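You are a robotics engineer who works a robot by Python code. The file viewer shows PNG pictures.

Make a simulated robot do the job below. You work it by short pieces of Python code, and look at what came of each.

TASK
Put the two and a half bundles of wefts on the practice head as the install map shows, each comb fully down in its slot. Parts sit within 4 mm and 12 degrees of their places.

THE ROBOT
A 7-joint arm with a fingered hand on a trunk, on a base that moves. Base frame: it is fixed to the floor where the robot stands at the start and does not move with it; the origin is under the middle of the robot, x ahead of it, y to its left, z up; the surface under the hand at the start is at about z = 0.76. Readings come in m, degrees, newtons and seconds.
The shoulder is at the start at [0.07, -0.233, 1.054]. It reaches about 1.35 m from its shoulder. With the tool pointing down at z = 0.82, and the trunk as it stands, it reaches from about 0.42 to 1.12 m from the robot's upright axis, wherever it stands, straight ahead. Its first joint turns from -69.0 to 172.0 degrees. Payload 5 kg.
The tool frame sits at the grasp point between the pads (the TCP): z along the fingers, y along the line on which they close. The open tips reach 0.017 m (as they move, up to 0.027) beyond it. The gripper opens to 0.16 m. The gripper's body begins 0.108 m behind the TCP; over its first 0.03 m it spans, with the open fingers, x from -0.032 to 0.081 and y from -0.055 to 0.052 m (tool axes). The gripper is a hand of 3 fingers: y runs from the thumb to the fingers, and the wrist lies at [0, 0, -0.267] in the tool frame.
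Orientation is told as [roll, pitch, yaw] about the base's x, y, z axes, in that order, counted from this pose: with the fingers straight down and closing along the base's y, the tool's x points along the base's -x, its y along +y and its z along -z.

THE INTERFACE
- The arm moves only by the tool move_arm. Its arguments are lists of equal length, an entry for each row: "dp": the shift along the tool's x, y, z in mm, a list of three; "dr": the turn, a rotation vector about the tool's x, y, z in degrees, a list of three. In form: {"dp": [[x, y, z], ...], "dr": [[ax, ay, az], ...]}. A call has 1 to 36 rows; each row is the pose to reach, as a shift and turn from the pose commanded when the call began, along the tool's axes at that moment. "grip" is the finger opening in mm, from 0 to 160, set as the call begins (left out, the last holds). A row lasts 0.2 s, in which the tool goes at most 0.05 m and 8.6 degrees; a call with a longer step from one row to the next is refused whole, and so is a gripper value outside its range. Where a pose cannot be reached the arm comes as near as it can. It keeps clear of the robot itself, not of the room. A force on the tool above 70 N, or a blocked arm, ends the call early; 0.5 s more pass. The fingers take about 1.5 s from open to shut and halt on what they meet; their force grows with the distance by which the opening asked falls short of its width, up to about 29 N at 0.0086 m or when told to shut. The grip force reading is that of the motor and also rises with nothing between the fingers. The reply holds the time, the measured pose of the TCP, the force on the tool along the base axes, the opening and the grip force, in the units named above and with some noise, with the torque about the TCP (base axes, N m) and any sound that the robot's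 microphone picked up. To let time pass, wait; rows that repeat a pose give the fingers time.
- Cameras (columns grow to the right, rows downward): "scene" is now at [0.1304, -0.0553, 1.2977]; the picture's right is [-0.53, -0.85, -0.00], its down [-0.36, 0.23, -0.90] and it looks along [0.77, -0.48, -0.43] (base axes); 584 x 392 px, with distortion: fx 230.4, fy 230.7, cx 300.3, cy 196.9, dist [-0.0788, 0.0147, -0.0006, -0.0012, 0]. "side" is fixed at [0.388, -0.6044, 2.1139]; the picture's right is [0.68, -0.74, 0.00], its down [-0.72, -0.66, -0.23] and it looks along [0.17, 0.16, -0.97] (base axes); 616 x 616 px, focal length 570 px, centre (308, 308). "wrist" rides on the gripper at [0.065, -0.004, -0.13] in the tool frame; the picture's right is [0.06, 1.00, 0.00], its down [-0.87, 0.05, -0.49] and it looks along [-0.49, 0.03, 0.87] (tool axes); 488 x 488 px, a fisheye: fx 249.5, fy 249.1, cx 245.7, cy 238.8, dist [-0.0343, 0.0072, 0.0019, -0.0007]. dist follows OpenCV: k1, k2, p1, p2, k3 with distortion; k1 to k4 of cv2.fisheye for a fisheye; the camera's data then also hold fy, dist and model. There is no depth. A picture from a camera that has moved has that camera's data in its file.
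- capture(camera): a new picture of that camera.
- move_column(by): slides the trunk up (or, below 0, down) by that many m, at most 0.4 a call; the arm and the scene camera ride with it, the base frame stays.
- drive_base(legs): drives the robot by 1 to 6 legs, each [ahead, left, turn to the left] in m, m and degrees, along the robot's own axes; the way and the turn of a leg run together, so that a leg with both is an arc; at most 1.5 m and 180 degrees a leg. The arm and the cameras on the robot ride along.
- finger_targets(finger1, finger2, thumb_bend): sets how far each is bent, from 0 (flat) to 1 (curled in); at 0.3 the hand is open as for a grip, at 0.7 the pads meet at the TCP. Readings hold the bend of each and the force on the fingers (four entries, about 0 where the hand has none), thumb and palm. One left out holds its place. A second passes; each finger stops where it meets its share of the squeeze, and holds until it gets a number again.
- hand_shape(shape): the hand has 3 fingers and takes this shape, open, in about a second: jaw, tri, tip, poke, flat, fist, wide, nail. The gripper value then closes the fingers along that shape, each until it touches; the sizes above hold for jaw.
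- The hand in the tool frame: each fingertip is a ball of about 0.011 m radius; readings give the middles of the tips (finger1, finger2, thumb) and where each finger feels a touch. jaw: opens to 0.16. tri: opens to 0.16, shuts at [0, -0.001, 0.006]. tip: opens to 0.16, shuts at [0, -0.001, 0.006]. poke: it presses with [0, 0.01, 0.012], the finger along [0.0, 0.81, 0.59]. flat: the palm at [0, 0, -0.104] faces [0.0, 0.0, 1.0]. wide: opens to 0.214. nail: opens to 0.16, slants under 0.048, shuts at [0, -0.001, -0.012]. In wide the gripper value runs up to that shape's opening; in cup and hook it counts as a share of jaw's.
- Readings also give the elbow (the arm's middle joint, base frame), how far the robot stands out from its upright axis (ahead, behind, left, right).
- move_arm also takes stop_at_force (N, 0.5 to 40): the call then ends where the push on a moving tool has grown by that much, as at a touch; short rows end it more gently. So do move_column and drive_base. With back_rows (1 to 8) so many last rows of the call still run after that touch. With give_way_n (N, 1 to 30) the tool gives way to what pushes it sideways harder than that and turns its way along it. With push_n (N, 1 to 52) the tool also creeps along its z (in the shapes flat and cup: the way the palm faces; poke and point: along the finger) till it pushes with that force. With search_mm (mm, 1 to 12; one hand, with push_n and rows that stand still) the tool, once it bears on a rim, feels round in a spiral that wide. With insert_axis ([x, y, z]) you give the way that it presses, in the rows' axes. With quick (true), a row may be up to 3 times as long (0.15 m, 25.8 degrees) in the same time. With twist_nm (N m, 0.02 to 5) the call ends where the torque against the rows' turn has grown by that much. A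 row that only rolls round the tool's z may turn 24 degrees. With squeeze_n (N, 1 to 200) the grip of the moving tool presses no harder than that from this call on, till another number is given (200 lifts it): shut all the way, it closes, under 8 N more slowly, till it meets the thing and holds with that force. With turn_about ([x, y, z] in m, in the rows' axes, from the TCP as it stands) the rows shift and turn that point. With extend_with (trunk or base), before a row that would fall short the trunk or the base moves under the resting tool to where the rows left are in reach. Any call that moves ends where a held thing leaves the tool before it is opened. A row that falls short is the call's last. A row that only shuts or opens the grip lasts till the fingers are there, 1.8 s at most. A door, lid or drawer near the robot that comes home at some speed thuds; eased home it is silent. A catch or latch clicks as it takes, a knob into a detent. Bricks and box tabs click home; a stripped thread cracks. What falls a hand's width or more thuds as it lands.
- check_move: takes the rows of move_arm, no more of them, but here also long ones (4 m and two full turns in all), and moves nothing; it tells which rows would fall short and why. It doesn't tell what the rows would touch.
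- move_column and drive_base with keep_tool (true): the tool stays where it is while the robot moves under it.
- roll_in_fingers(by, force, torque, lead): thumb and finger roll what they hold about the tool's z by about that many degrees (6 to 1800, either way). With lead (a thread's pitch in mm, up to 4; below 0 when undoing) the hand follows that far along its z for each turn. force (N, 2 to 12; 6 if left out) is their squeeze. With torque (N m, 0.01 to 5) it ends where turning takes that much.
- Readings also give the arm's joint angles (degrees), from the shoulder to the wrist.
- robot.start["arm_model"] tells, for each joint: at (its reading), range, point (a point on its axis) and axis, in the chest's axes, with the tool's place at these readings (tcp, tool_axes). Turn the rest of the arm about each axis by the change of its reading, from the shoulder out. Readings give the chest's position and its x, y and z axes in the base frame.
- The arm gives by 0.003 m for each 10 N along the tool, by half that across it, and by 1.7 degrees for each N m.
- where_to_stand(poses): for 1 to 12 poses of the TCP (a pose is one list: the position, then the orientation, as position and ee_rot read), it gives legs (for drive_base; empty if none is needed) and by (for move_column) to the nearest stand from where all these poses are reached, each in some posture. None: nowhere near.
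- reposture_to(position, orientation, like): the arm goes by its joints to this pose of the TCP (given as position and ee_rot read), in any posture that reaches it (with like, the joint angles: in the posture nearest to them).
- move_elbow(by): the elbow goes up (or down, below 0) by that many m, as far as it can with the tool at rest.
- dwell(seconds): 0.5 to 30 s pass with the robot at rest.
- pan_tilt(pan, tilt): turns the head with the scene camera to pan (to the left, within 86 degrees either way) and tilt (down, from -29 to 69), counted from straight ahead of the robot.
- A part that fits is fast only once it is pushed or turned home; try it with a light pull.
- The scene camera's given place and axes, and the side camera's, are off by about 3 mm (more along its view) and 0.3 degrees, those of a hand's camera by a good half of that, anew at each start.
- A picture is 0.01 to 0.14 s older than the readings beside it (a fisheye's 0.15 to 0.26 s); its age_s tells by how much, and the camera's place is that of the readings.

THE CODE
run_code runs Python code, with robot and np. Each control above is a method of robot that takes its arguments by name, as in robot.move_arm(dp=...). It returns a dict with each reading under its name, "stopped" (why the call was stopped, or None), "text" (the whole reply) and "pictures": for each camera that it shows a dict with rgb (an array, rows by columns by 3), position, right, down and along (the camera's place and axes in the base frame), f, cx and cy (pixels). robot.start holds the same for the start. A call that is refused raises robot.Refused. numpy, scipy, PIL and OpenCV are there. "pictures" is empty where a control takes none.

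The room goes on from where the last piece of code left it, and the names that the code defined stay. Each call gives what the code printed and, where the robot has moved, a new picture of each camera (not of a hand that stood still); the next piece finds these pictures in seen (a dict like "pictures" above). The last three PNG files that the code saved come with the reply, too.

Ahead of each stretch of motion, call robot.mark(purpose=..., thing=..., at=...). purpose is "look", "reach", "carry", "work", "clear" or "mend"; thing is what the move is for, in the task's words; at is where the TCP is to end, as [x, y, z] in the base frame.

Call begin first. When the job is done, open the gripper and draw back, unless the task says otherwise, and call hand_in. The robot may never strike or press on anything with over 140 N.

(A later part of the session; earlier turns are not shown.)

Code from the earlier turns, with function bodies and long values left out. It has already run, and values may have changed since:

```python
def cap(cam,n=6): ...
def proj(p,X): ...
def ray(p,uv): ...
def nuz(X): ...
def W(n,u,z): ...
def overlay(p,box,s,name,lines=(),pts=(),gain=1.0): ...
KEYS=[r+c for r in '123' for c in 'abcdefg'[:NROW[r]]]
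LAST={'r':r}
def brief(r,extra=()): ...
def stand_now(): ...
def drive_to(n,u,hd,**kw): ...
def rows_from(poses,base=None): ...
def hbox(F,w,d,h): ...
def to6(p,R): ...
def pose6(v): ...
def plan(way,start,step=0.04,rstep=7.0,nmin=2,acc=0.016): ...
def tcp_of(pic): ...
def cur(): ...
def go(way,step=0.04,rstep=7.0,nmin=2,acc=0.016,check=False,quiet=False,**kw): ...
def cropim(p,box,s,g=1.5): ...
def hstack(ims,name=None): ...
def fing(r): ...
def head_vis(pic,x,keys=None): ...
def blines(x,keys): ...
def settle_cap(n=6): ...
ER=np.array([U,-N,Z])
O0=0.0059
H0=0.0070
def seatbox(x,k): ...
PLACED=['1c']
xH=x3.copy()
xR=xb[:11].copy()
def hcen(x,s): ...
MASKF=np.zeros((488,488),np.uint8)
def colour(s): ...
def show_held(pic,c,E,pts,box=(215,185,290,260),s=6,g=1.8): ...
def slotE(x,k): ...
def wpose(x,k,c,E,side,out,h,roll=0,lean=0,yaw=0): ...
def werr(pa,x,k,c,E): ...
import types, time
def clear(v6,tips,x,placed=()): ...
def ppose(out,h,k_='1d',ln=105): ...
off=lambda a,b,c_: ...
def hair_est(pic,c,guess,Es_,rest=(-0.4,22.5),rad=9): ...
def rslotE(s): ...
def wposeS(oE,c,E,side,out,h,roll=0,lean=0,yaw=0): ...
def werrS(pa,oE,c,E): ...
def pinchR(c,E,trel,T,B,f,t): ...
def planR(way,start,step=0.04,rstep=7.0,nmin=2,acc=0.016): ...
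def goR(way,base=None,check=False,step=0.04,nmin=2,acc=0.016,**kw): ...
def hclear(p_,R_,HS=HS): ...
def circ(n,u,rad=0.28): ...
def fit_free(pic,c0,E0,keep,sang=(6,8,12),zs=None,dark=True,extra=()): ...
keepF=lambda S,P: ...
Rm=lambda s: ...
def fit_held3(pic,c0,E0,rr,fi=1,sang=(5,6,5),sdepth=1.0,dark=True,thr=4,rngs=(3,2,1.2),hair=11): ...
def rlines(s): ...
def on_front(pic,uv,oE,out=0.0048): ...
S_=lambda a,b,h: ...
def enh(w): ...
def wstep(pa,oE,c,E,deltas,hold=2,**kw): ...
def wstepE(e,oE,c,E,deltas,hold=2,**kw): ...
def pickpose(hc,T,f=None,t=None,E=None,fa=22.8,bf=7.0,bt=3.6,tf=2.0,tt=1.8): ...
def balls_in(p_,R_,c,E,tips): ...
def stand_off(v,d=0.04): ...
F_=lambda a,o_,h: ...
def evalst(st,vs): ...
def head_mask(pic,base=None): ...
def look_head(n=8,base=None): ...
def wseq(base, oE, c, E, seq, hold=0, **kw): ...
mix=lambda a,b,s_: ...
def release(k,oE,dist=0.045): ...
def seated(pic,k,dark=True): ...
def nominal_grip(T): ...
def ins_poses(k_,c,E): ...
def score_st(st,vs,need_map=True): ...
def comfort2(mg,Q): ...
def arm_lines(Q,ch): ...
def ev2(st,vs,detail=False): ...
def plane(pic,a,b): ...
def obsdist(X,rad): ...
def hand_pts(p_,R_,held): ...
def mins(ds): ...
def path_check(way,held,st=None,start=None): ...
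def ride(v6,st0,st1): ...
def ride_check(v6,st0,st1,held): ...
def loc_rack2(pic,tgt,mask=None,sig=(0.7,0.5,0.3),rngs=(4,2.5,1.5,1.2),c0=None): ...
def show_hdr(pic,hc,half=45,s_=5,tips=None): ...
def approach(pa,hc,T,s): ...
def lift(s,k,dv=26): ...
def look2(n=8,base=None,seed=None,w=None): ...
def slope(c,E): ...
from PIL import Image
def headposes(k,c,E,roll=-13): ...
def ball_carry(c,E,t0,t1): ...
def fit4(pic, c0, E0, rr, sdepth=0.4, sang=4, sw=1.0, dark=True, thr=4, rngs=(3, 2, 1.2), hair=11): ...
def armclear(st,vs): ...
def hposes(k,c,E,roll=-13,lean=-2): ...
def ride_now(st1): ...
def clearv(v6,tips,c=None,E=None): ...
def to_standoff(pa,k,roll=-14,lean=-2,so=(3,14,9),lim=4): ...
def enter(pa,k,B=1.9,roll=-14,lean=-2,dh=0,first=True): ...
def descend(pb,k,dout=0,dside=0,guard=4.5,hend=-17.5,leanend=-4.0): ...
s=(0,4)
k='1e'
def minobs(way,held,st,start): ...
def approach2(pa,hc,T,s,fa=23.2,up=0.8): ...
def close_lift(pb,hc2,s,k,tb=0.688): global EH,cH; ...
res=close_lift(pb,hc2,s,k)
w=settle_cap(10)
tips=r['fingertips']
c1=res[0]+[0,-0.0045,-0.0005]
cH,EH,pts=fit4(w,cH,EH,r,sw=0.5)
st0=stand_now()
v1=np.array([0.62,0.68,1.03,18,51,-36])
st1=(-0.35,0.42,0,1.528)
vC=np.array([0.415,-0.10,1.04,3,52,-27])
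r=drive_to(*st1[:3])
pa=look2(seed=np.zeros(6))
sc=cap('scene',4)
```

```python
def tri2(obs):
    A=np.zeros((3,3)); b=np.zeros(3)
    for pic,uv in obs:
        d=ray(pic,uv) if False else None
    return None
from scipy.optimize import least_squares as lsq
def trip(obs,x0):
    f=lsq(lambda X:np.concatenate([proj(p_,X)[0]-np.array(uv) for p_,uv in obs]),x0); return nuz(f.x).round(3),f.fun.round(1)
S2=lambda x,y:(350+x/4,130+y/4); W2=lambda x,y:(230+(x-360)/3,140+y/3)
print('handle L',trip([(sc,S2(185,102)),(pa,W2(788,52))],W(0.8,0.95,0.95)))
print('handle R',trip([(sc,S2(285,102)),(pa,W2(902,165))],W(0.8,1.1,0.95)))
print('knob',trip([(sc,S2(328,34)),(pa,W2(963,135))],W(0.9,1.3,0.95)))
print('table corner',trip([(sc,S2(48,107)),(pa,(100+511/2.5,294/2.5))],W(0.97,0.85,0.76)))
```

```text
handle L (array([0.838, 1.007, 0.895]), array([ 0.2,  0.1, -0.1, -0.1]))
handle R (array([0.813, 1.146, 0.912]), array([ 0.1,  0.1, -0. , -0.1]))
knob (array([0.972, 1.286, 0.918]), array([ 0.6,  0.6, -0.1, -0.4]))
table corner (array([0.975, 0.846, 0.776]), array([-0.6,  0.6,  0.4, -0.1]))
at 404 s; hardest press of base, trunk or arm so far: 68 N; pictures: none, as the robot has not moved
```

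```python
_obs0=obsdist
def obsdist(X,rad):
    D=_obs0(X,rad); a=nuz(X); D['case']=float((np.linalg.norm(np.maximum(np.maximum(np.array([0.77,0.97,0])-a,a-np.array([0.88,1.19,0.935])),0),axis=1)-rad).min()); return D
def to_standoff(pa,k,roll=-14,lean=-2,so=(3,16,8),yaw=0,lim=4,fr=0.22):
    e=werr(pa,xH,k,cH,EH); sd=so[0]*np.sign(-roll)
    vM=wpose(xH,k,cH,EH,sd+fr*(e[0]-sd),max(38,0.45*e[1]),so[2]+fr*(e[2]-so[2]),roll+0.2*(e[3]-roll),lean,yaw+0.2*(e[5]-yaw)); vS=wpose(xH,k,cH,EH,sd,so[1],so[2],roll,lean,yaw)
    P_=plan([vM,vS],to6(*tcp_of(pa)),0.04); cl=[clearv(v,LAST['r']['fingertips'],cH,EH) for v in P_]; print('  clear',min(cl)); print('  arm',armclear(stand_now(),P_))
    print('  hand',mins([obsdist(*hand_pts(*pose6(v),True)) for v in P_]))
    if min(cl)[0]<lim: raise RuntimeError('too close')
    dp,dr=rows_from([pose6(v) for v in P_],tcp_of(pa)); c_=robot.check_move(dp=dp,dr=dr)
    if 'would fall short' in c_: print(c_['text']); raise RuntimeError('would fall short')
    r=robot.move_arm(dp=dp,dr=dr); LAST['r']=r; brief(r); fing(r)
    pa=look2(); print(werr(pa,xH,k,cH,EH))
    c,E,pts=fit4(pa,cH,EH,r,sw=0.5,dark=colour(s)!='Y')
    hstack([show_held(pa,cH,EH,pts), overlay(pa,(170,110,320,260),3,None,blines(xH,head_vis(pa,xH)) ,gain=1.3)]).save('a.png')
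    return pa
oE=slotE(xH,k)
pa=to_standoff(pa,k,roll=-11,lean=2,yaw=-2,so=(3,18,7))
```

```text
clear (np.float64(16.9), '2:2f')
  arm  10 head196 |  18 head196 |  18 head196 |  17 head196
  hand {'head': 3}
t 406.6 nuz [0.7169 0.7281 0.9964] F [-0.6, 0.6, -0.7] w 0.1212 ff 4.1 q [13.5, 25.8, 32.9, 83.6, -54.9, -38.5, 82.9] stop None
    {'finger forces': [0.0, 4.2, 0.0, 0.1, 4.2, 0.1], 'fingertips': [[0.0158, 0.115, -0.007], [-0.015, 0.02, 0.0076], [0.0, -0.019, 0.0058]]}
  head [-1.1 -1.5 -0.6 -0.2 -0.3  0.7] step [ 1.2 -0.3 -0.5] 0.61 81 83
[  3.2  15.6   6.9 -11.    2.4  -1.6]
  held [-0.0053  0.0002  0.008 ] d [-0.3  0.8 -0.7] [ 0.8 -0.2] sd 1.06 32 balls [array([20.8,  3.4,  4.1]), array([-21. ,   2.9,   3.9])]
at 408 s; hardest press of base, trunk or arm so far: 68 N; pictures: scene, wrist, side, a.png
```

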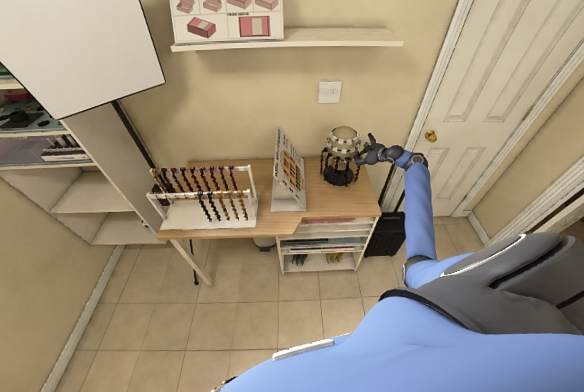

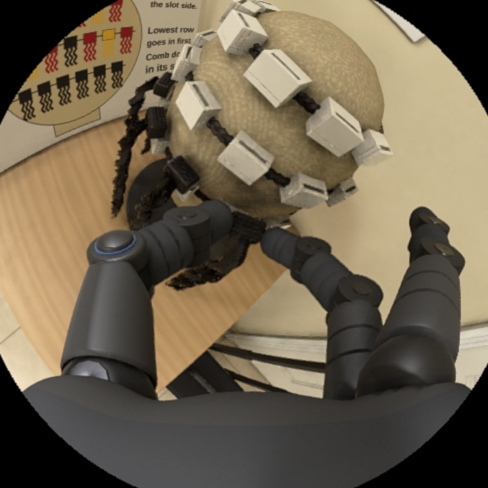

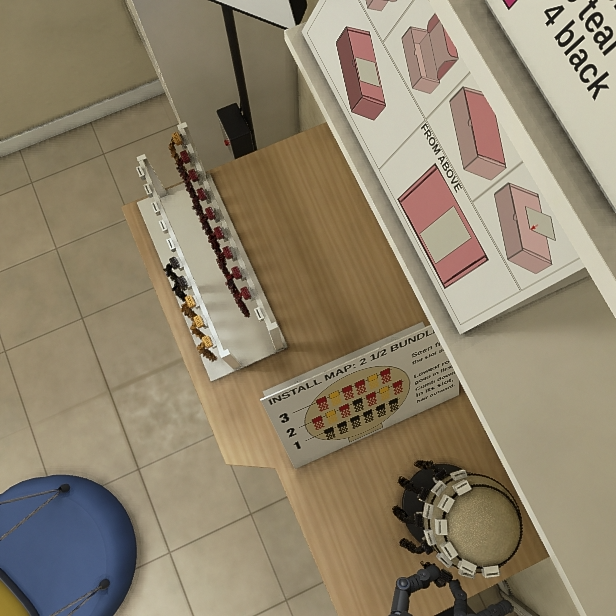

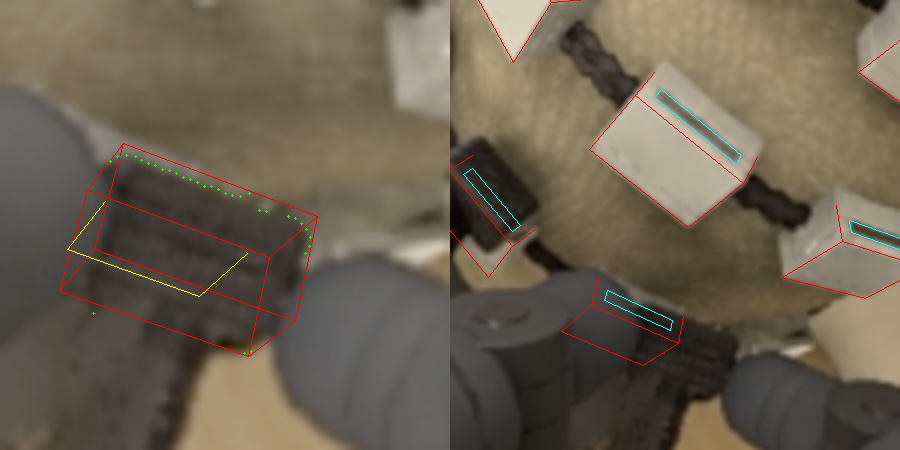

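```python
time.sleep(1.5); pa=look2(16); print(werr(pa,xH,k,cH,EH))
c,E,pts=fit4(pa,cH,EH,LAST['r'],sw=0.5)
def enh2(pic,box=(212,190,282,255),lo=10,hi=120,s_=7):
    a=pic['rgb'][box[1]:box[3],box[0]:box[2]].astype(float); a=np.clip((a-lo)/(hi-lo),0,1)**0.8*255
    return Image.fromarray(a.astype(np.uint8)).resize((a.shape[1]*s_,a.shape[0]*s_),Image.BICUBIC)
hstack([show_held(pa,cH,EH,pts),enh2(pa),enh2(w,hi=200)]).save('a.png')
```

```text
head [-1.2 -1.6 -0.7 -0.2 -0.3  0.7] step [-0.1 -0.1 -0.1] 0.57 80 82
[  3.2  15.6   6.9 -11.    2.4  -1.6]
  held [-0.0053  0.0003  0.008 ] d [-0.3  0.8 -0.8] [ 0.6 -0.2] sd 1.07 32 balls [array([20.8,  3.5,  4.1]), array([-21. ,   2.9,   3.9])]
at 408 s; hardest press of base, trunk or arm so far: 68 N; pictures: a.png
```

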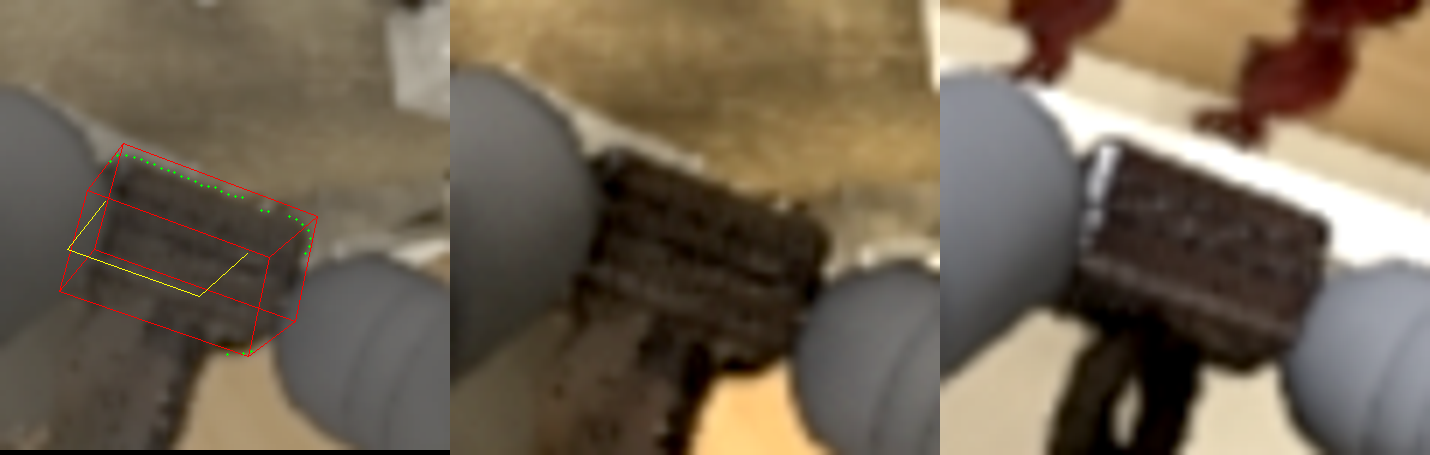

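```python
cH=(cH+c)/2
def enter(pa,k,B=1.9,roll=-14,lean=-2,yaw=0,dh=0,first=True,top=8.0,send=-0.2):
    sg=np.sign(-roll); e=werr(pa,xH,k,cH,EH)
    seq=([(3*sg,B+0.55*(e[1]-B),top+dh),(2.8*sg,B+0.15*(e[1]-B),top-1.2+dh)] if first else [])+[(2.5*sg,B,min(5.2,top-2.4)+dh),(2.0*sg,B,3.4+dh),(1.3*sg,B,2.1+dh),(0.5*sg,B,1.0+dh),(send*sg,B,0.0+dh)]
    seq=[a+(roll,lean,yaw) for a in seq]
    print('  clear',min(clearv(wposeS(oE,cH,EH,*a),LAST['r']['fingertips']) for a in seq))
    r,base=wseq(tcp_of(pa),oE,cH,EH,seq,hold=3)
    pb=look2(); print(werr(pb,xH,k,cH,EH))
    c,E,pts=fit4(pb,cH,EH,r,sw=0.5,dark=colour(s)!='Y'); print(werr(pb,xH,k,c,E))
    hstack([show_held(pb,cH,EH,pts), overlay(pb,(170,110,320,260),3,None,blines(xH,head_vis(pb,xH)) ,gain=1.3)]).save('a.png')
    return r,base,pb
robot.mark(purpose='carry',thing='black weft into slot 1e',at=[float(x) for x in W(*wpose(xH,k,cH,EH,0,0,-15)[:3])])
r,base,pb=enter(pa,k,B=1.9,roll=-11,lean=2,yaw=-2,top=6.8)
```

```text
clear (np.float64(3.6), '2:2f')
t 409.7 F [0.41 2.12 4.24] mean ff 8.5 7.8 tips [[24.6, 9.1], [-13.6, 4.2]] None
  head [-1.9 -2.2 -0.5 -0.2 -0.3  0.6] step [-0.7 -0.7  0.2] 0.48 59 59
[  1.3   3.1   0.8 -11.3   1.8  -2. ]
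  held [-0.0056  0.0019  0.0077] d [1.4 0.5 0. ] [-1.3 -0.2] sd 1.25 28 balls [array([23.5,  2. ,  3.9]), array([-17.8,   2.3,   6.7])]
[  2.7   3.8   1.1 -11.8   1.3  -0.8]
at 410 s; hardest press of base, trunk or arm so far: 68 N; pictures: scene, wrist, side, a.png
```

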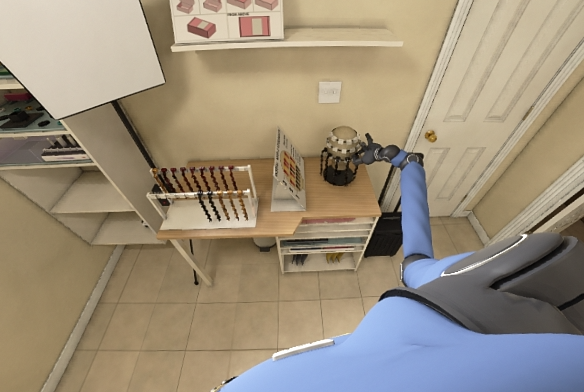

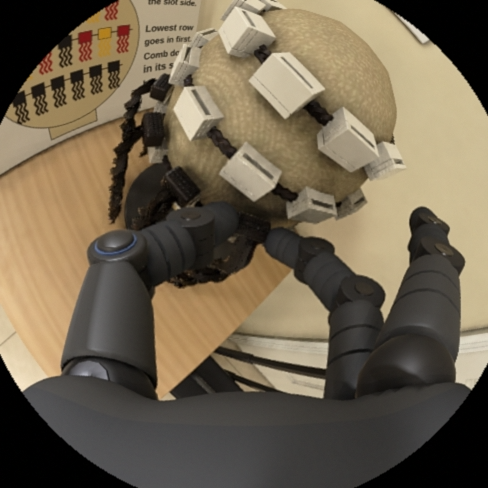

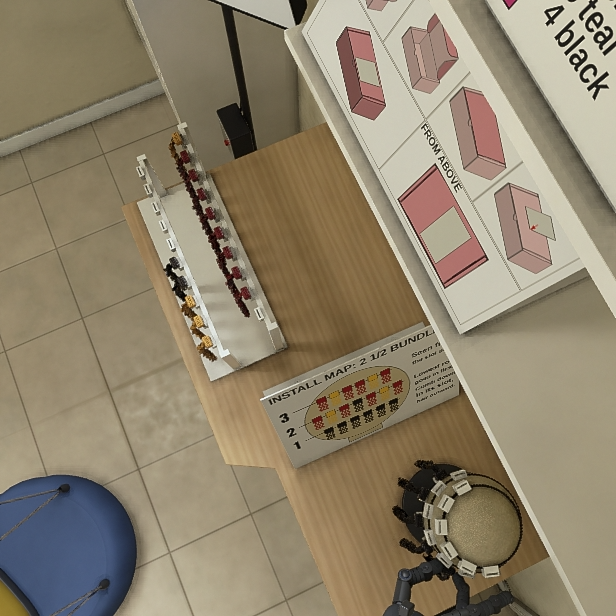

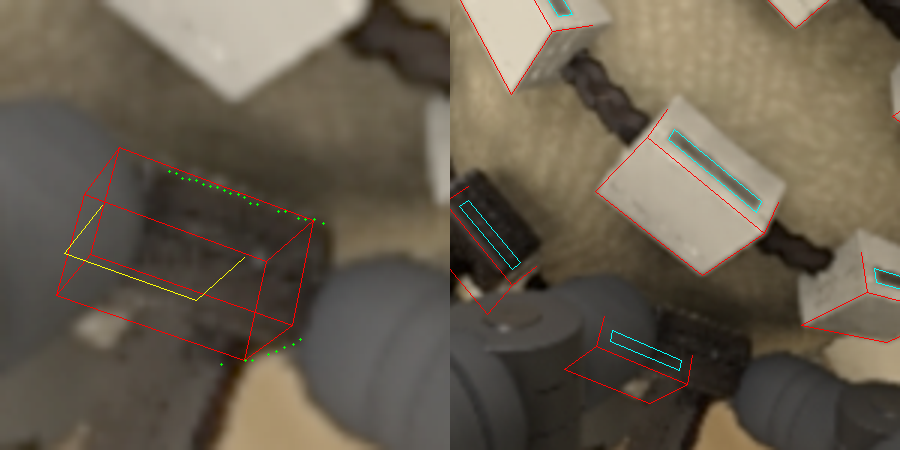

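```python
c1=cH+[0,0.0048,0]
c3,E3,pts=fit4(pb,c1,res[1],r,sw=0.5); c3,E3,pts=fit4(pb,c3,E3,r,sw=0.5); print(werr(pb,xH,k,c3,E3),r['bend'],r['touch'],r['ft_torque'])
hstack([show_held(pb,c3,E3,pts),enh2(pb,hi=100)]).save('a.png')
print(clear(to6(*tcp_of(pb)),r['fingertips'],xH,PLACED))
```

```text
held [-0.006   0.0032  0.0076] d [-1.7  1.4 -1.1] [ 1.1 -0. ] sd 0.83 28 balls [array([22.1,  1.8,  3.6]), array([-19.2,   2.1,   6.6])]
  held [-0.006   0.0031  0.0077] d [-0.1 -0.1 -0.1] [0. 0.] sd 1.09 29 balls [array([22.2,  1.9,  3.7]), array([-19.1,   2.2,   6.6])]
[  4.    3.9   1.5 -12.    1.3  -0.7] [0.1, 0.63, 0.68] [None, [-0.0119, 0.017, 0.0061], [-0.0029, -0.0056, 0.0047]] [-0.09, -0.03, -0.13]
 24.4 3f   |   4.7 2f   |   6.6 head
at 410 s; hardest press of base, trunk or arm so far: 68 N; pictures: a.png
```

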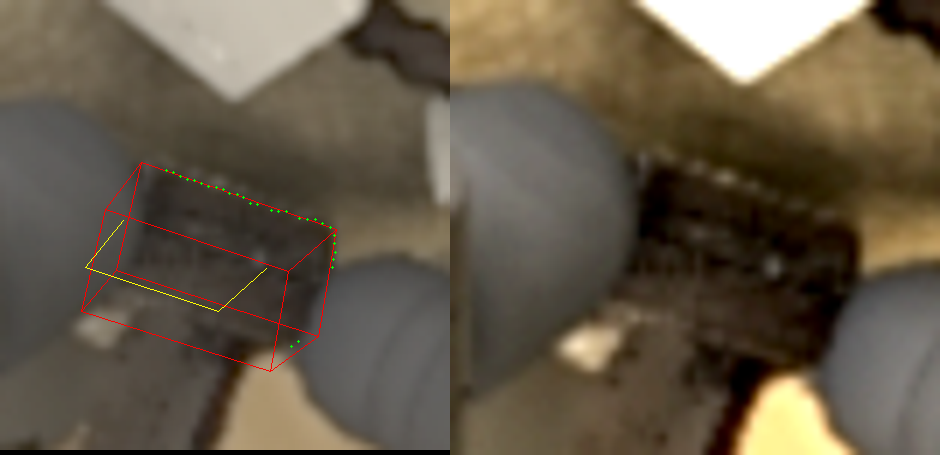

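```python
def torq(pb,c,E):
    p_,R_=tcp_of(pb); Fm=np.array(LAST['r']['mean force']); tq=np.array(LAST['r']['ft_torque'])
    for nm,a in [('left corner',(-9.1,-5.9,-22)),('right corner',(9.1,-5.9,-22)),('hdr back top',(0,-6.7,6.8)),('finger',(24,-5,8)),('thumb',(-22,-8,3)),('thumb low',(-30,0,-5))]:
        X=R_@(c+np.array(a)*1e-3@E); print('  ',nm,np.cross(X,Fm).round(3))
    print('   meas',tq)
torq(pb,c3,E3)
print([robot.start.get(k_) for k_ in ['ft_torque','wrist_force']])
```

```text
left corner [-0.029  0.017 -0.01 ]
   right corner [-0.099 -0.008 -0.047]
   hdr back top [-0.013 -0.045 -0.016]
   finger [-0.105 -0.073 -0.064]
   thumb [ 0.066 -0.013  0.027]
   thumb low [0.074 0.044 0.044]
   meas [-0.09 -0.03 -0.13]
[[0.0, -0.01, 0.02], [0.7, 0.7, 0.4]]
at 410 s; hardest press of base, trunk or arm so far: 68 N; pictures: none, as the robot has not moved
```

```python
cH,EH=c3+[0.0005,0,0.0002],E3
def nudge(pb,k,ds,hold=3,base=None):
    e=werr(pb,xH,k,cH,EH); seq=[tuple(e+np.r_[d,np.zeros(6-len(d))]) for d in ds]
    r,base=wseq(base or tcp_of(pb),oE,cH,EH,seq,hold=hold); print('  ',r['bend'],r['ft_torque'])
    pb=look2(); print(werr(pb,xH,k,cH,EH))
    c,E,pts=fit4(pb,cH,EH,r,sw=0.5,dark=colour(s)!='Y',rngs=(4,3,2,1.2)); print(werr(pb,xH,k,c,E))
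    hstack([show_held(pb,cH,EH,pts),enh2(pb,hi=100 if colour(s)!='Y' else 200)]).save('a.png')
    return r,pb,c,E
print(werr(pb,xH,k,cH,EH))
r,pb,c3,E3=nudge(pb,k,[(-0.8,0,1.0),(-2.4,-0.3,1.2),(-3.8,-0.6,0.7),(-4.3,-0.7,0.2)])
```

```text
[  3.9   3.5   1.8 -12.    1.3  -0.7]
t 411.2 F [1.75 1.01 0.41] mean ff 8.6 7.0 tips [[25.8, 9.0], [-12.9, 3.8]] None
   [0.1, 0.62, 0.68] [-0.05, 0.02, -0.05]
  head [-1.3 -0.8  0.  -0.1 -0.2  0.6] step [0.6 1.5 0.5] 0.47 58 59
[ -0.5   3.1   0.7 -11.9   1.3  -0.7]
  held [-0.0062  0.0051  0.0087] d [ 2.1 -0.5 -0.5] [-1.8 -0.1] sd 1.39 34 balls [array([21.3,  3.4,  4.1]), array([-20.4,   3.1,   7.3])]
[  1.8   2.8   0.6 -12.6   0.7   0.9]
at 411 s; hardest press of base, trunk or arm so far: 68 N; pictures: scene, wrist, side, a.png
```

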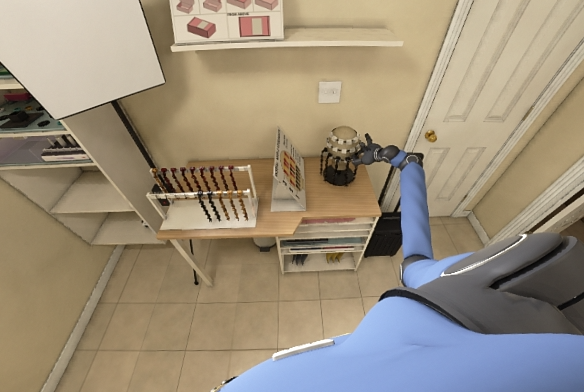

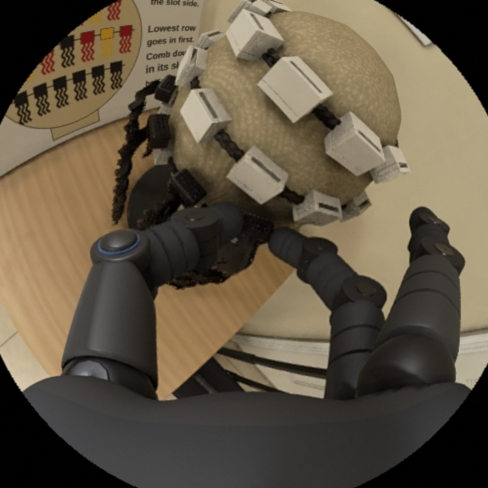

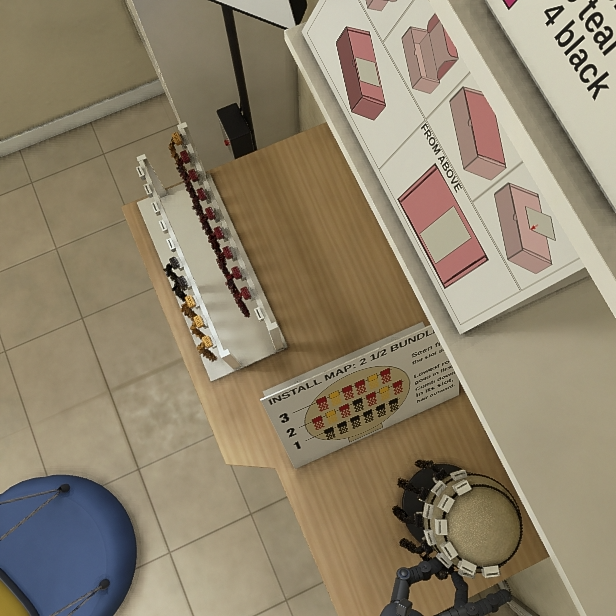

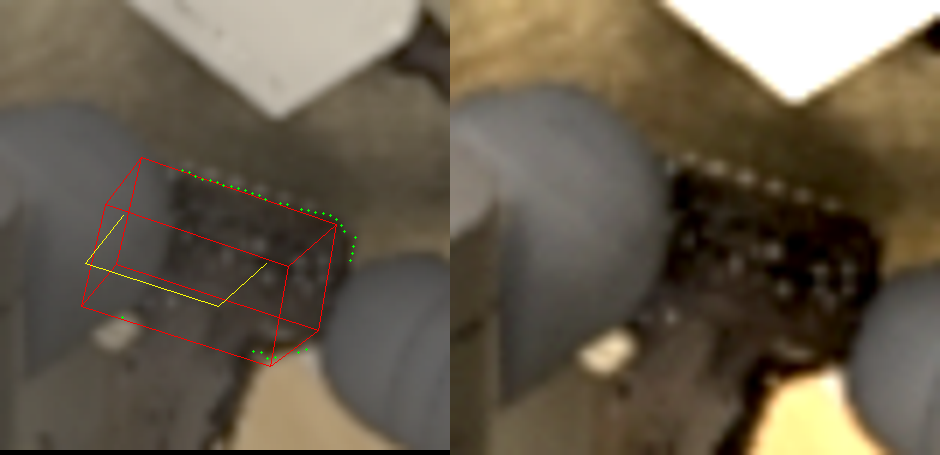

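```python
cH,EH=c3,E3
r,base,pc=descend(pb,k,dout=0.3,dside=0.6,leanend=-6,guard=4.5)
```

```text
clear (np.float64(2.7), 'T:head')
t 413.5 F [0.8  1.66 1.4 ]  ff 8.4 7.7 tips [[25.8, 9.0], [-12.9, 3.8]] stopped in row 8: the force on the tool changed by as much as was asked; the commanded pose now lies on the row's line, as far along as the tool got
  head [-1.4 -1.4 -0.2 -0.2 -0.3  0.6] step [-0.1 -0.6 -0.2] 0.7 88 91
[ 1.4  2.5 -9.   0.3 -5.9 -0.3]
at 413 s; hardest press of base, trunk or arm so far: 68 N; pictures: scene, wrist, side, a.png
```

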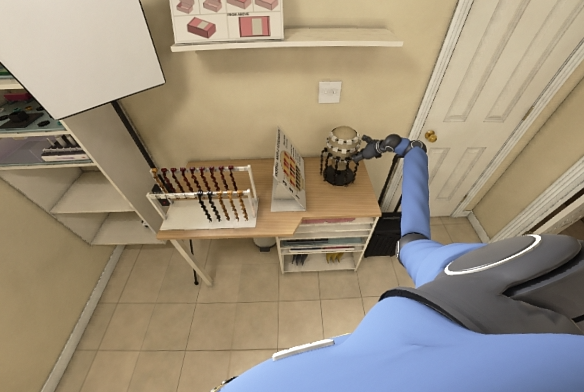

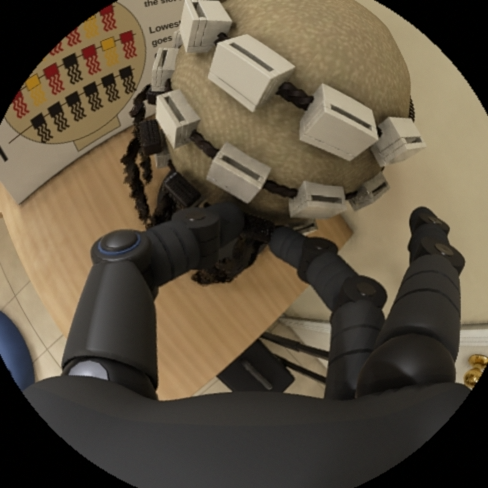

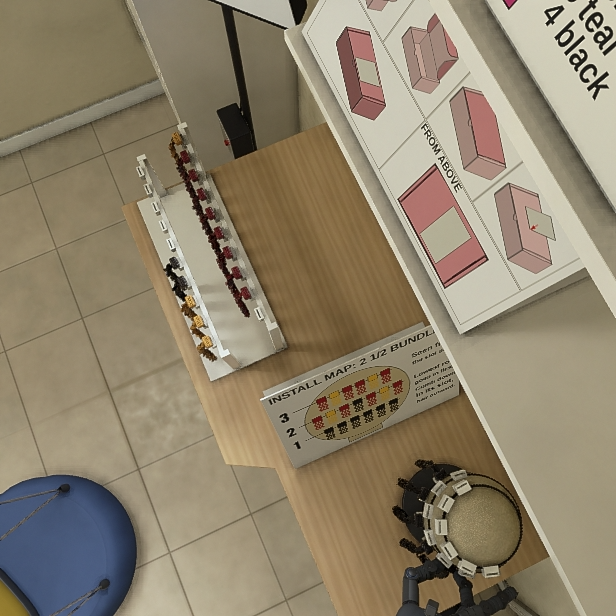

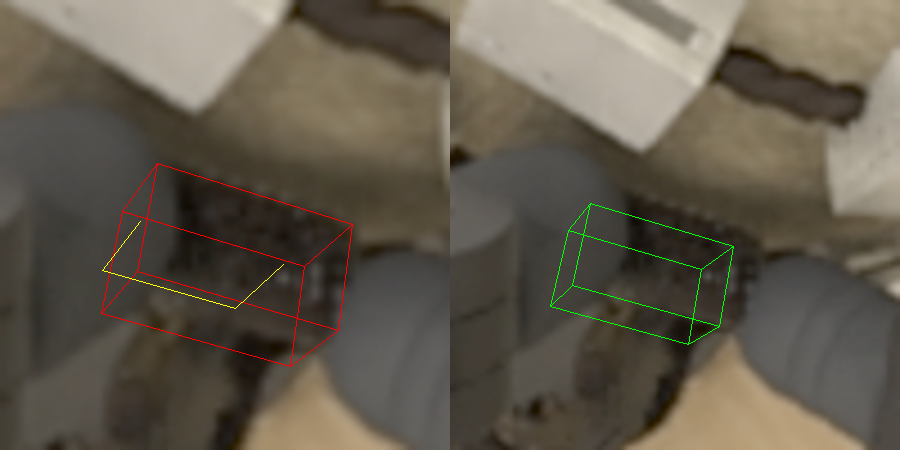

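```python
r=robot.dwell(seconds=0.6); LAST['r']=r; print(oE[1]@np.array(r['mean force']),r['ft_torque'],r['finger forces'],r['touch'])
pc=look2(12); print(werr(pc,xH,k,cH,EH))
c3,E3,pts=fit4(pc,cH,EH,r,sw=0.5); print(werr(pc,xH,k,c3,E3))
p_,R_=tcp_of(pc); print('hdr',(oE[1]@(p_+R_@c3-oE[0])*1e3).round(1)); print(clear(to6(p_,R_),r['fingertips'],xH,PLACED))
torq(pc,c3,E3)
o_,E_=oE
hstack([enh2(pc,hi=100),overlay(pc,(212,190,282,255),7,None,hbox(lambda a,o,h:o_+np.array([a,o+O0,h+H0+0.0063+0.005])@E_,0.0217,0.0122,0.0126)+blines(xH,[k]),gain=2.2)]).save('a.png')
```

```text
[1.0547 0.8254 1.1   ] [-0.07, 0.01, -0.03] [0.1, 8.5, 0.0, 0.1, 7.5, 0.0] [None, [-0.0115, 0.0174, 0.008], [-0.0025, -0.0036, 0.0047]]
  head [-1.5 -1.3 -0.3 -0.2 -0.4  0.6] step [-0.1  0.1 -0.1] 0.69 88 91
[ 1.3  2.5 -9.   0.2 -5.8 -0.3]
  held [-0.0062  0.0057  0.0086] d [ 0.5 -0.   0.2] [1.9 0. ] sd 0.82 31 balls [array([20.8,  2.7,  4.2]), array([-20.9,   3.6,   6.8])]
[ 1.7  2.3 -8.8  0.9 -5.3 -2. ]
hdr [ 1.9  6.1 13.7]
 20.9 2g   |   4.2 head |   2.5 head
   left corner [-0.035  0.009 -0.006]
   right corner [-0.054  0.005 -0.02 ]
   hdr back top [-0.009 -0.012 -0.017]
   finger [-0.034 -0.016 -0.035]
   thumb [ 0.01  -0.005 -0.001]
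   thumb low [0.008 0.01  0.015]
   meas [-0.07  0.01 -0.03]
at 414 s; hardest press of base, trunk or arm so far: 68 N; pictures: scene, wrist, side, a.png
```

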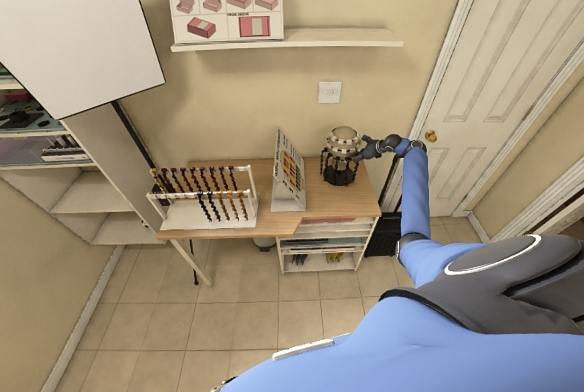

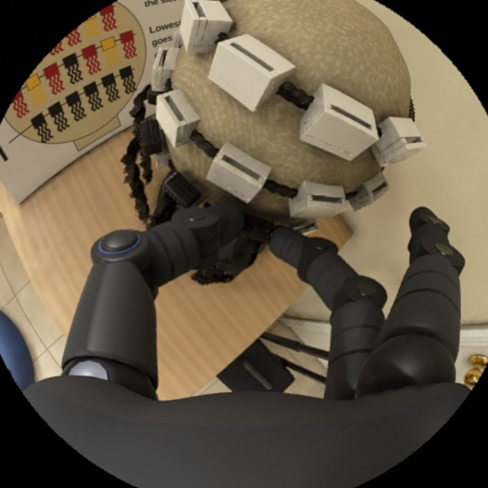

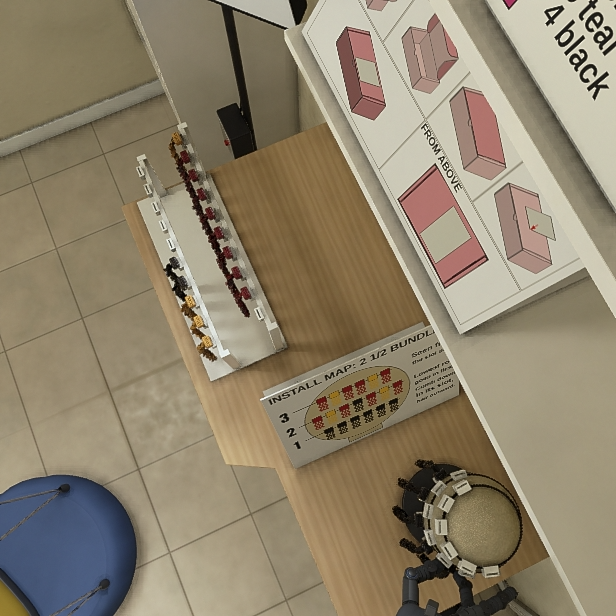

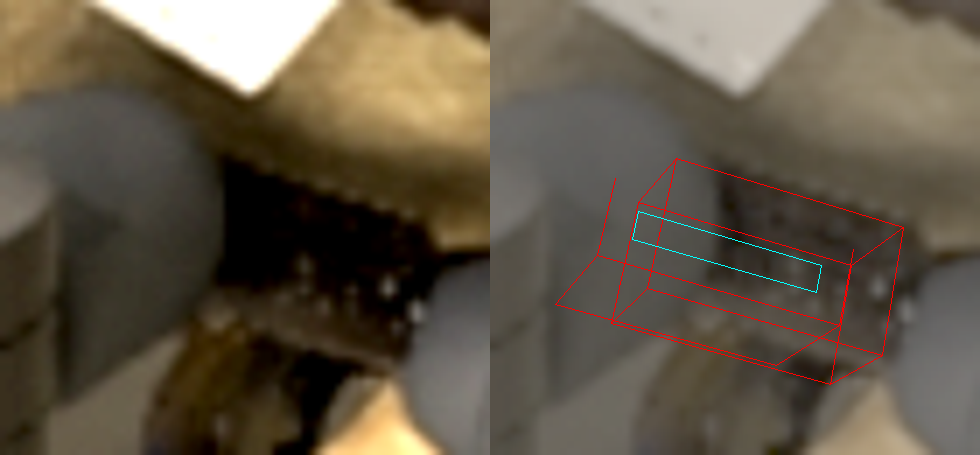

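```python
cH,EH=c3,E3
seq=[(1.8,2.4,-8.6,-1.8,-5.3,-1),(1.9,2.5,-9.4,-3.8,-5.3,0),(1.9,2.5,-11,-4,-5.3,0),(1.9,2.5,-13,-4,-5.3,0),(1.9,2.5,-14.5,-4,-5.3,0),(1.9,2.5,-16,-4,-5.3,0),(1.9,2.5,-17.5,-4,-5.3,0)]
print(min(clearv(wposeS(oE,cH,EH,*a),LAST['r']['fingertips']) for a in seq))
r,base=wseq(tcp_of(pc),oE,cH,EH,seq,hold=3,stop_at_force=5)
def seatview(pc,k):
    e=werr(pc,xH,k,cH,EH); print(e)
    hstack([enh2(pc,hi=100 if colour(s)!='Y' else 200),overlay(pc,(212,190,282,255),7,None,seatbox(xH,k),gain=2.0 if colour(s)!='Y' else 1.2)]).save('a.png')
pc=look2(); seatview(pc,k)
```

```text
(np.float64(3.2), '2:head')
t 415.9 F [ 4.51 -0.26  2.1 ]  ff 4.5 0.1 tips [[20.2, 7.8], [-19.2, 6.1]] stopped in row 7: the force on the tool changed by as much as was asked; the commanded pose now lies on the row's line, as far along as the tool got
  head [-1.7 -0.2 -1.3 -0.1 -0.4  0.6] step [-0.2  1.1 -1. ] 0.58 59 60
[  3.1   2.  -11.7  -4.   -5.2   0.1]
at 416 s; hardest press of base, trunk or arm so far: 68 N; pictures: scene, wrist, side, a.png
```

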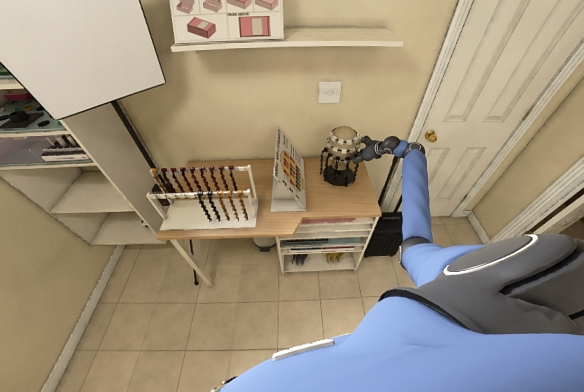

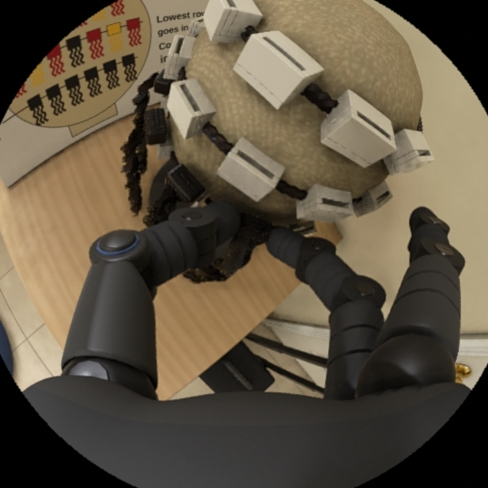

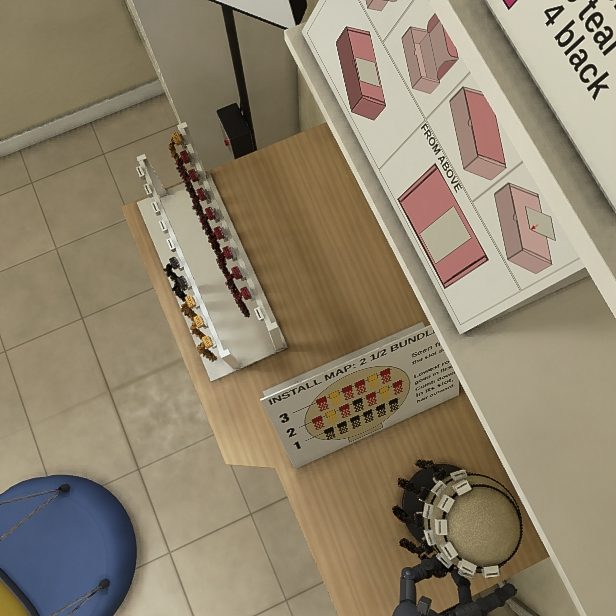

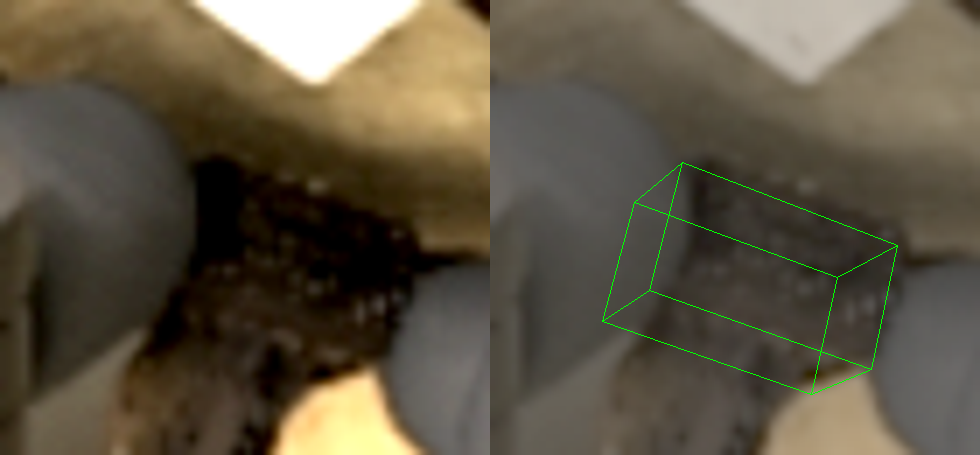

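```python
r,pc,c3,E3=nudge(pc,k,[(1.0,0.2,0,0.5),(1.8,0.4,-0.6,1),(2.0,0.4,-1.8,1),(2.0,0.4,-3,1)])
seatview(pc,k)
```

```text
t 417.5 F [-2.42  0.81  4.52] mean ff 7.7 10.7 tips [[24.3, 9.5], [-14.5, 3.7]] None
   [0.1, 0.63, 0.68] [-0.05, 0.0, -0.06]
  head [-2.4 -1.9 -1.2 -0.1 -0.4  0.7] step [-0.7 -1.7  0.1] 0.66 74 77
[  3.6   2.5 -13.6  -3.3  -5.3   0.1]
  held [-0.0056  0.0038  0.009 ] d [-1.9 -0.4 -0.4] [ 2.4 -0. ] sd 0.77 26 balls [array([21.4,  2.2,  4.2]), array([-20.4,   5.1,   6.4])]
[  1.5   1.9 -14.1  -2.4  -4.6  -2. ]
[  3.6   2.5 -13.6  -3.3  -5.3   0.1]
at 418 s; hardest press of base, trunk or arm so far: 68 N; pictures: scene, wrist, side, a.png
```

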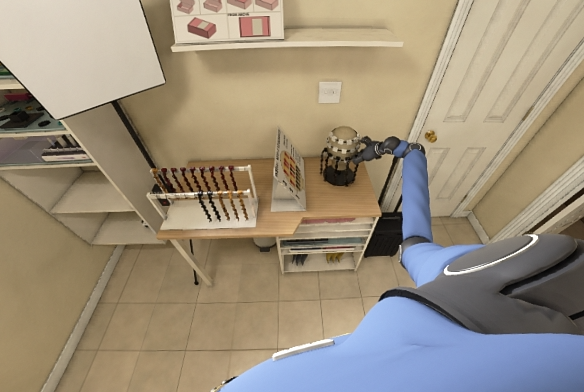

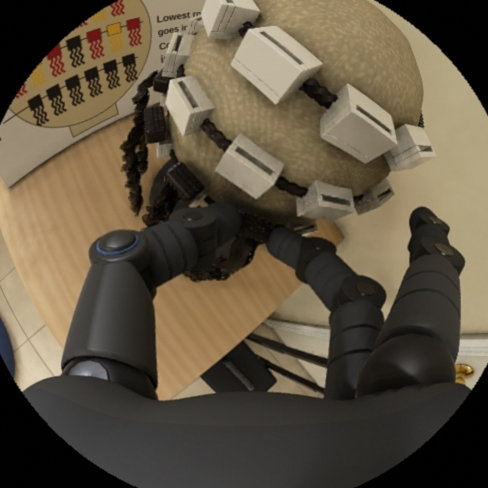

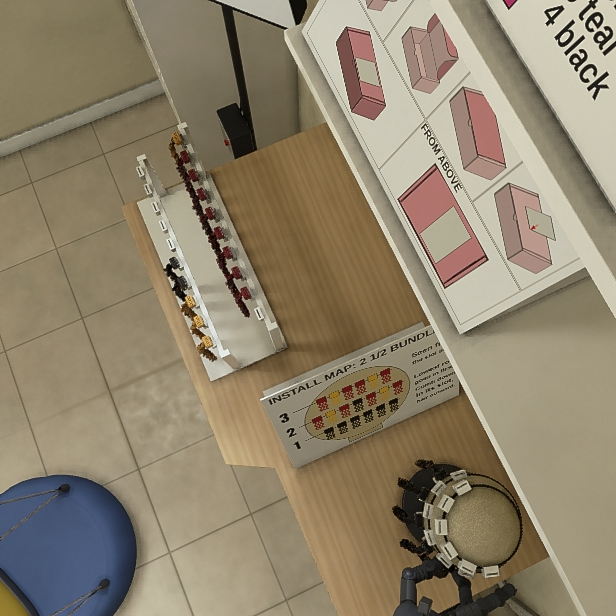

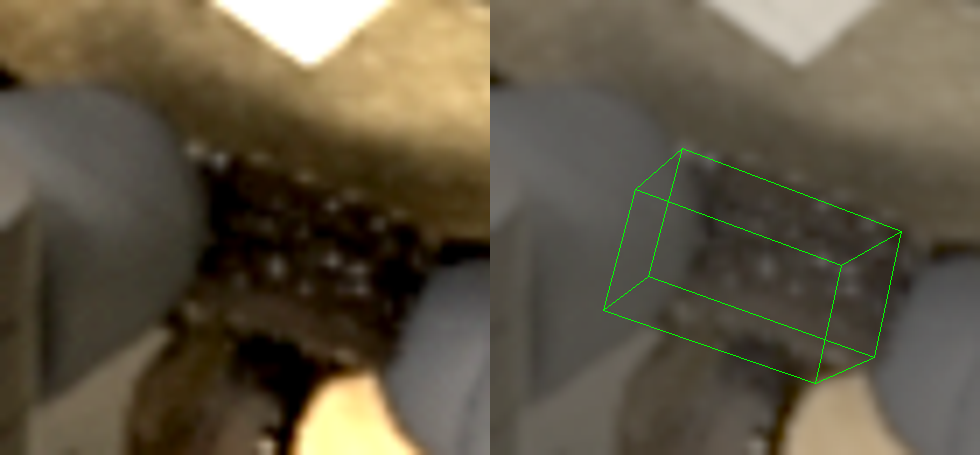

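```python
r=release(k,oE,dist=0.045); PLACED.append(k)
pb=look2(10,MASKF)
hstack([seated(pb,'1e'),seated(pb,'1d')]).save('a.png')
```

```text
open [0.1, 0.1, 0.1, 0.0, 0.0, 0.1] [[-0.0162, 0.0254, 0.006], [-0.0001, -0.0238, 0.0039]]
t 420.0 nuz [0.6981 0.7413 0.9943] F [0.1, 0.5, 0.3] w 0.1253 ff 0.0 q [17.4, 28.5, 34.4, 80.2, -69.9, -44.5, 96.6] stop None
  head [-2.9 -1.6 -0.6 -0.1 -0.4  0.7] step [-0.5  0.4  0.6] 0.5 95 99
  seat 1e [ 0.4 -0.2  0.9] 1.23 46
  seat 1d [-0.1  0.   0.9] 1.11 53
at 420 s; hardest press of base, trunk or arm so far: 68 N; pictures: scene, wrist, side, a.png
```

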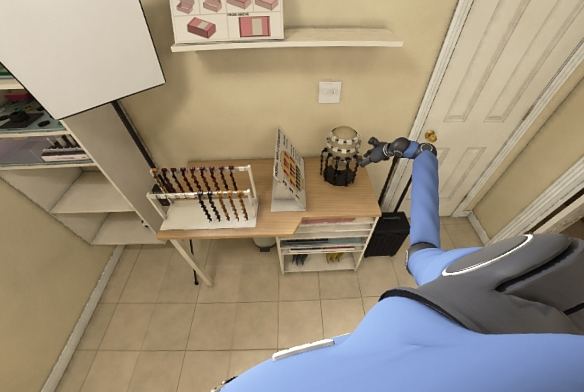

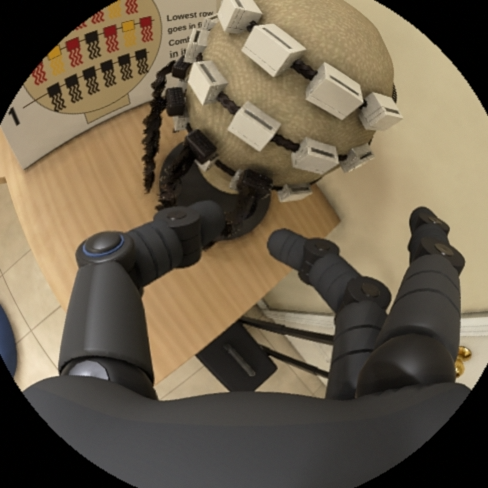

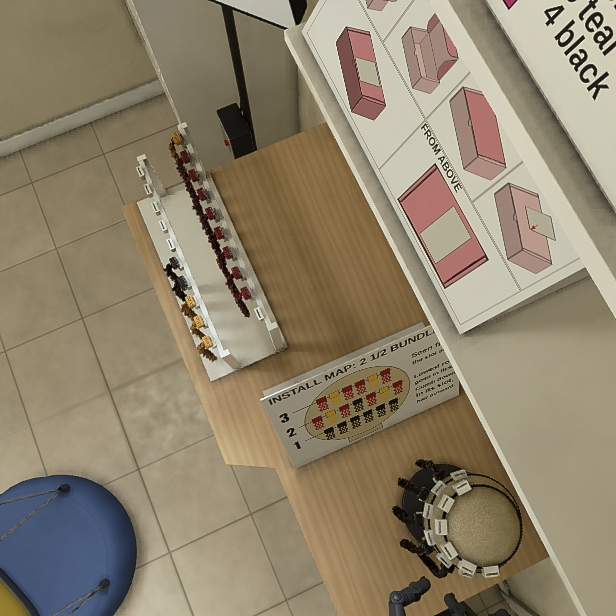

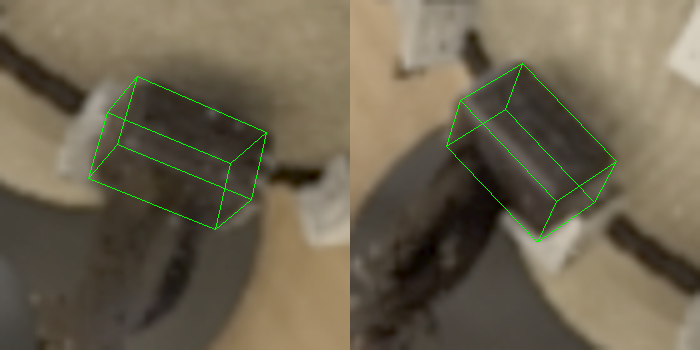

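```python
s=(0,5); k='1f'; T=52
def goto_rack(s,T,stR,mid=None,vEnd=None,run=True):
    vG=pickpose(hcen(xR,s),T); vO=stand_off(vG); st0=stand_now()
    if vEnd is None: vEnd=np.r_[0.412,vG[1]-0.003,1.03,vG[3:]]
    vC=ride(vEnd,stR,st0); way=(mid or [])+[vC]; print('vC',vC.round(3),'margins',ev2(stR,[vO,vG],True)[0])
    P_=plan(way,to6(*cur())); print('  head clear',min(clearv(v,LAST['r']['fingertips']) for v in P_)); path_check(way,False); ride_check(vC,st0,stR,False)
    if not run: return
    robot.mark(purpose='reach',thing={'K':'black','R':'red','Y':'yellow'}[colour(s)]+' weft on the rack',at=[float(x) for x in W(*vG[:3])])
    r=go(way,check=True,step=0.045)
    if ride_now(stR)<0.03: raise RuntimeError('arm too close')
    r=drive_to(*stR[:3]); r=go([vO],check=True,squeeze_n=25)
    w=settle_cap(); pa,hc=loc_rack2(w,s); print(nuz(hc).round(4),r['fingertips']); print(balls_in(*tcp_of(pa),hc,ER,r['fingertips'][1:]))
    show_hdr(pa,hc,tips=r['fingertips']).save('a.png'); return pa,hc
pa,hc=goto_rack(s,T,(-0.35,-0.39,0,1.528))
```

```text
vC [  0.403   0.751   1.03   -6.113  51.463 -22.034] margins [ 7. 20. 21. 20. 20.]
  head clear (np.float64(37.6), '2:h1e')
  hand {'head': 30} arm [{}, {}, {}] margin [ 6. 16. 16. 16. 16.] best 16.0
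  ride hand {'rackF': 39} arm {} ends [  0.412  -0.051   1.03   -5.713  51.463 -22.034]
t 423.0 nuz [0.4041 0.7524 1.0306] F [-0.3, 0.6, 0.7] w 0.1253 ff 0.1 q [-9.2, 1.3, 45.2, 128.9, -43.8, -64.8, 104.9] stop None
   rows 11 err [0.7 1.  0.7 0.2 0.  0.3]
  ride arm (real elbow) {}
t 427.1 nuz [ 0.4265 -0.043   1.0308] F [0.6, 0.3, 0.7] w 0.1253 ff 0.1 q [-9.2, 1.3, 45.4, 128.8, -43.9, -64.7, 105.0] stop None
stand [-0.334 -0.388 -0.4    1.529]
t 428.3 nuz [ 0.4425 -0.0475  1.0057] F [1.1, -0.5, -0.1] w 0.1253 ff 0.1 q [-9.5, 0.4, 41.9, 125.8, -32.6, -63.2, 95.1] stop None
   rows 4 err [-0.9  1.5 -1.8  0.  -0.1  0.2]
  rack [-0.5  1.5  3.6  0.3  0.3  0.3  0.2  0.5  0.7] 0.88 11
[ 0.4841 -0.0446  0.9837] [[0.0158, 0.115, -0.007], [-0.0154, 0.0237, 0.0055], [-0.0001, -0.0238, 0.0039]]
[array([20.9, 46.3, 19.8]), array([-29. ,  45. ,  18.2])]
at 428 s; hardest press of base, trunk or arm so far: 68 N; pictures: scene, wrist, side, a.png
```

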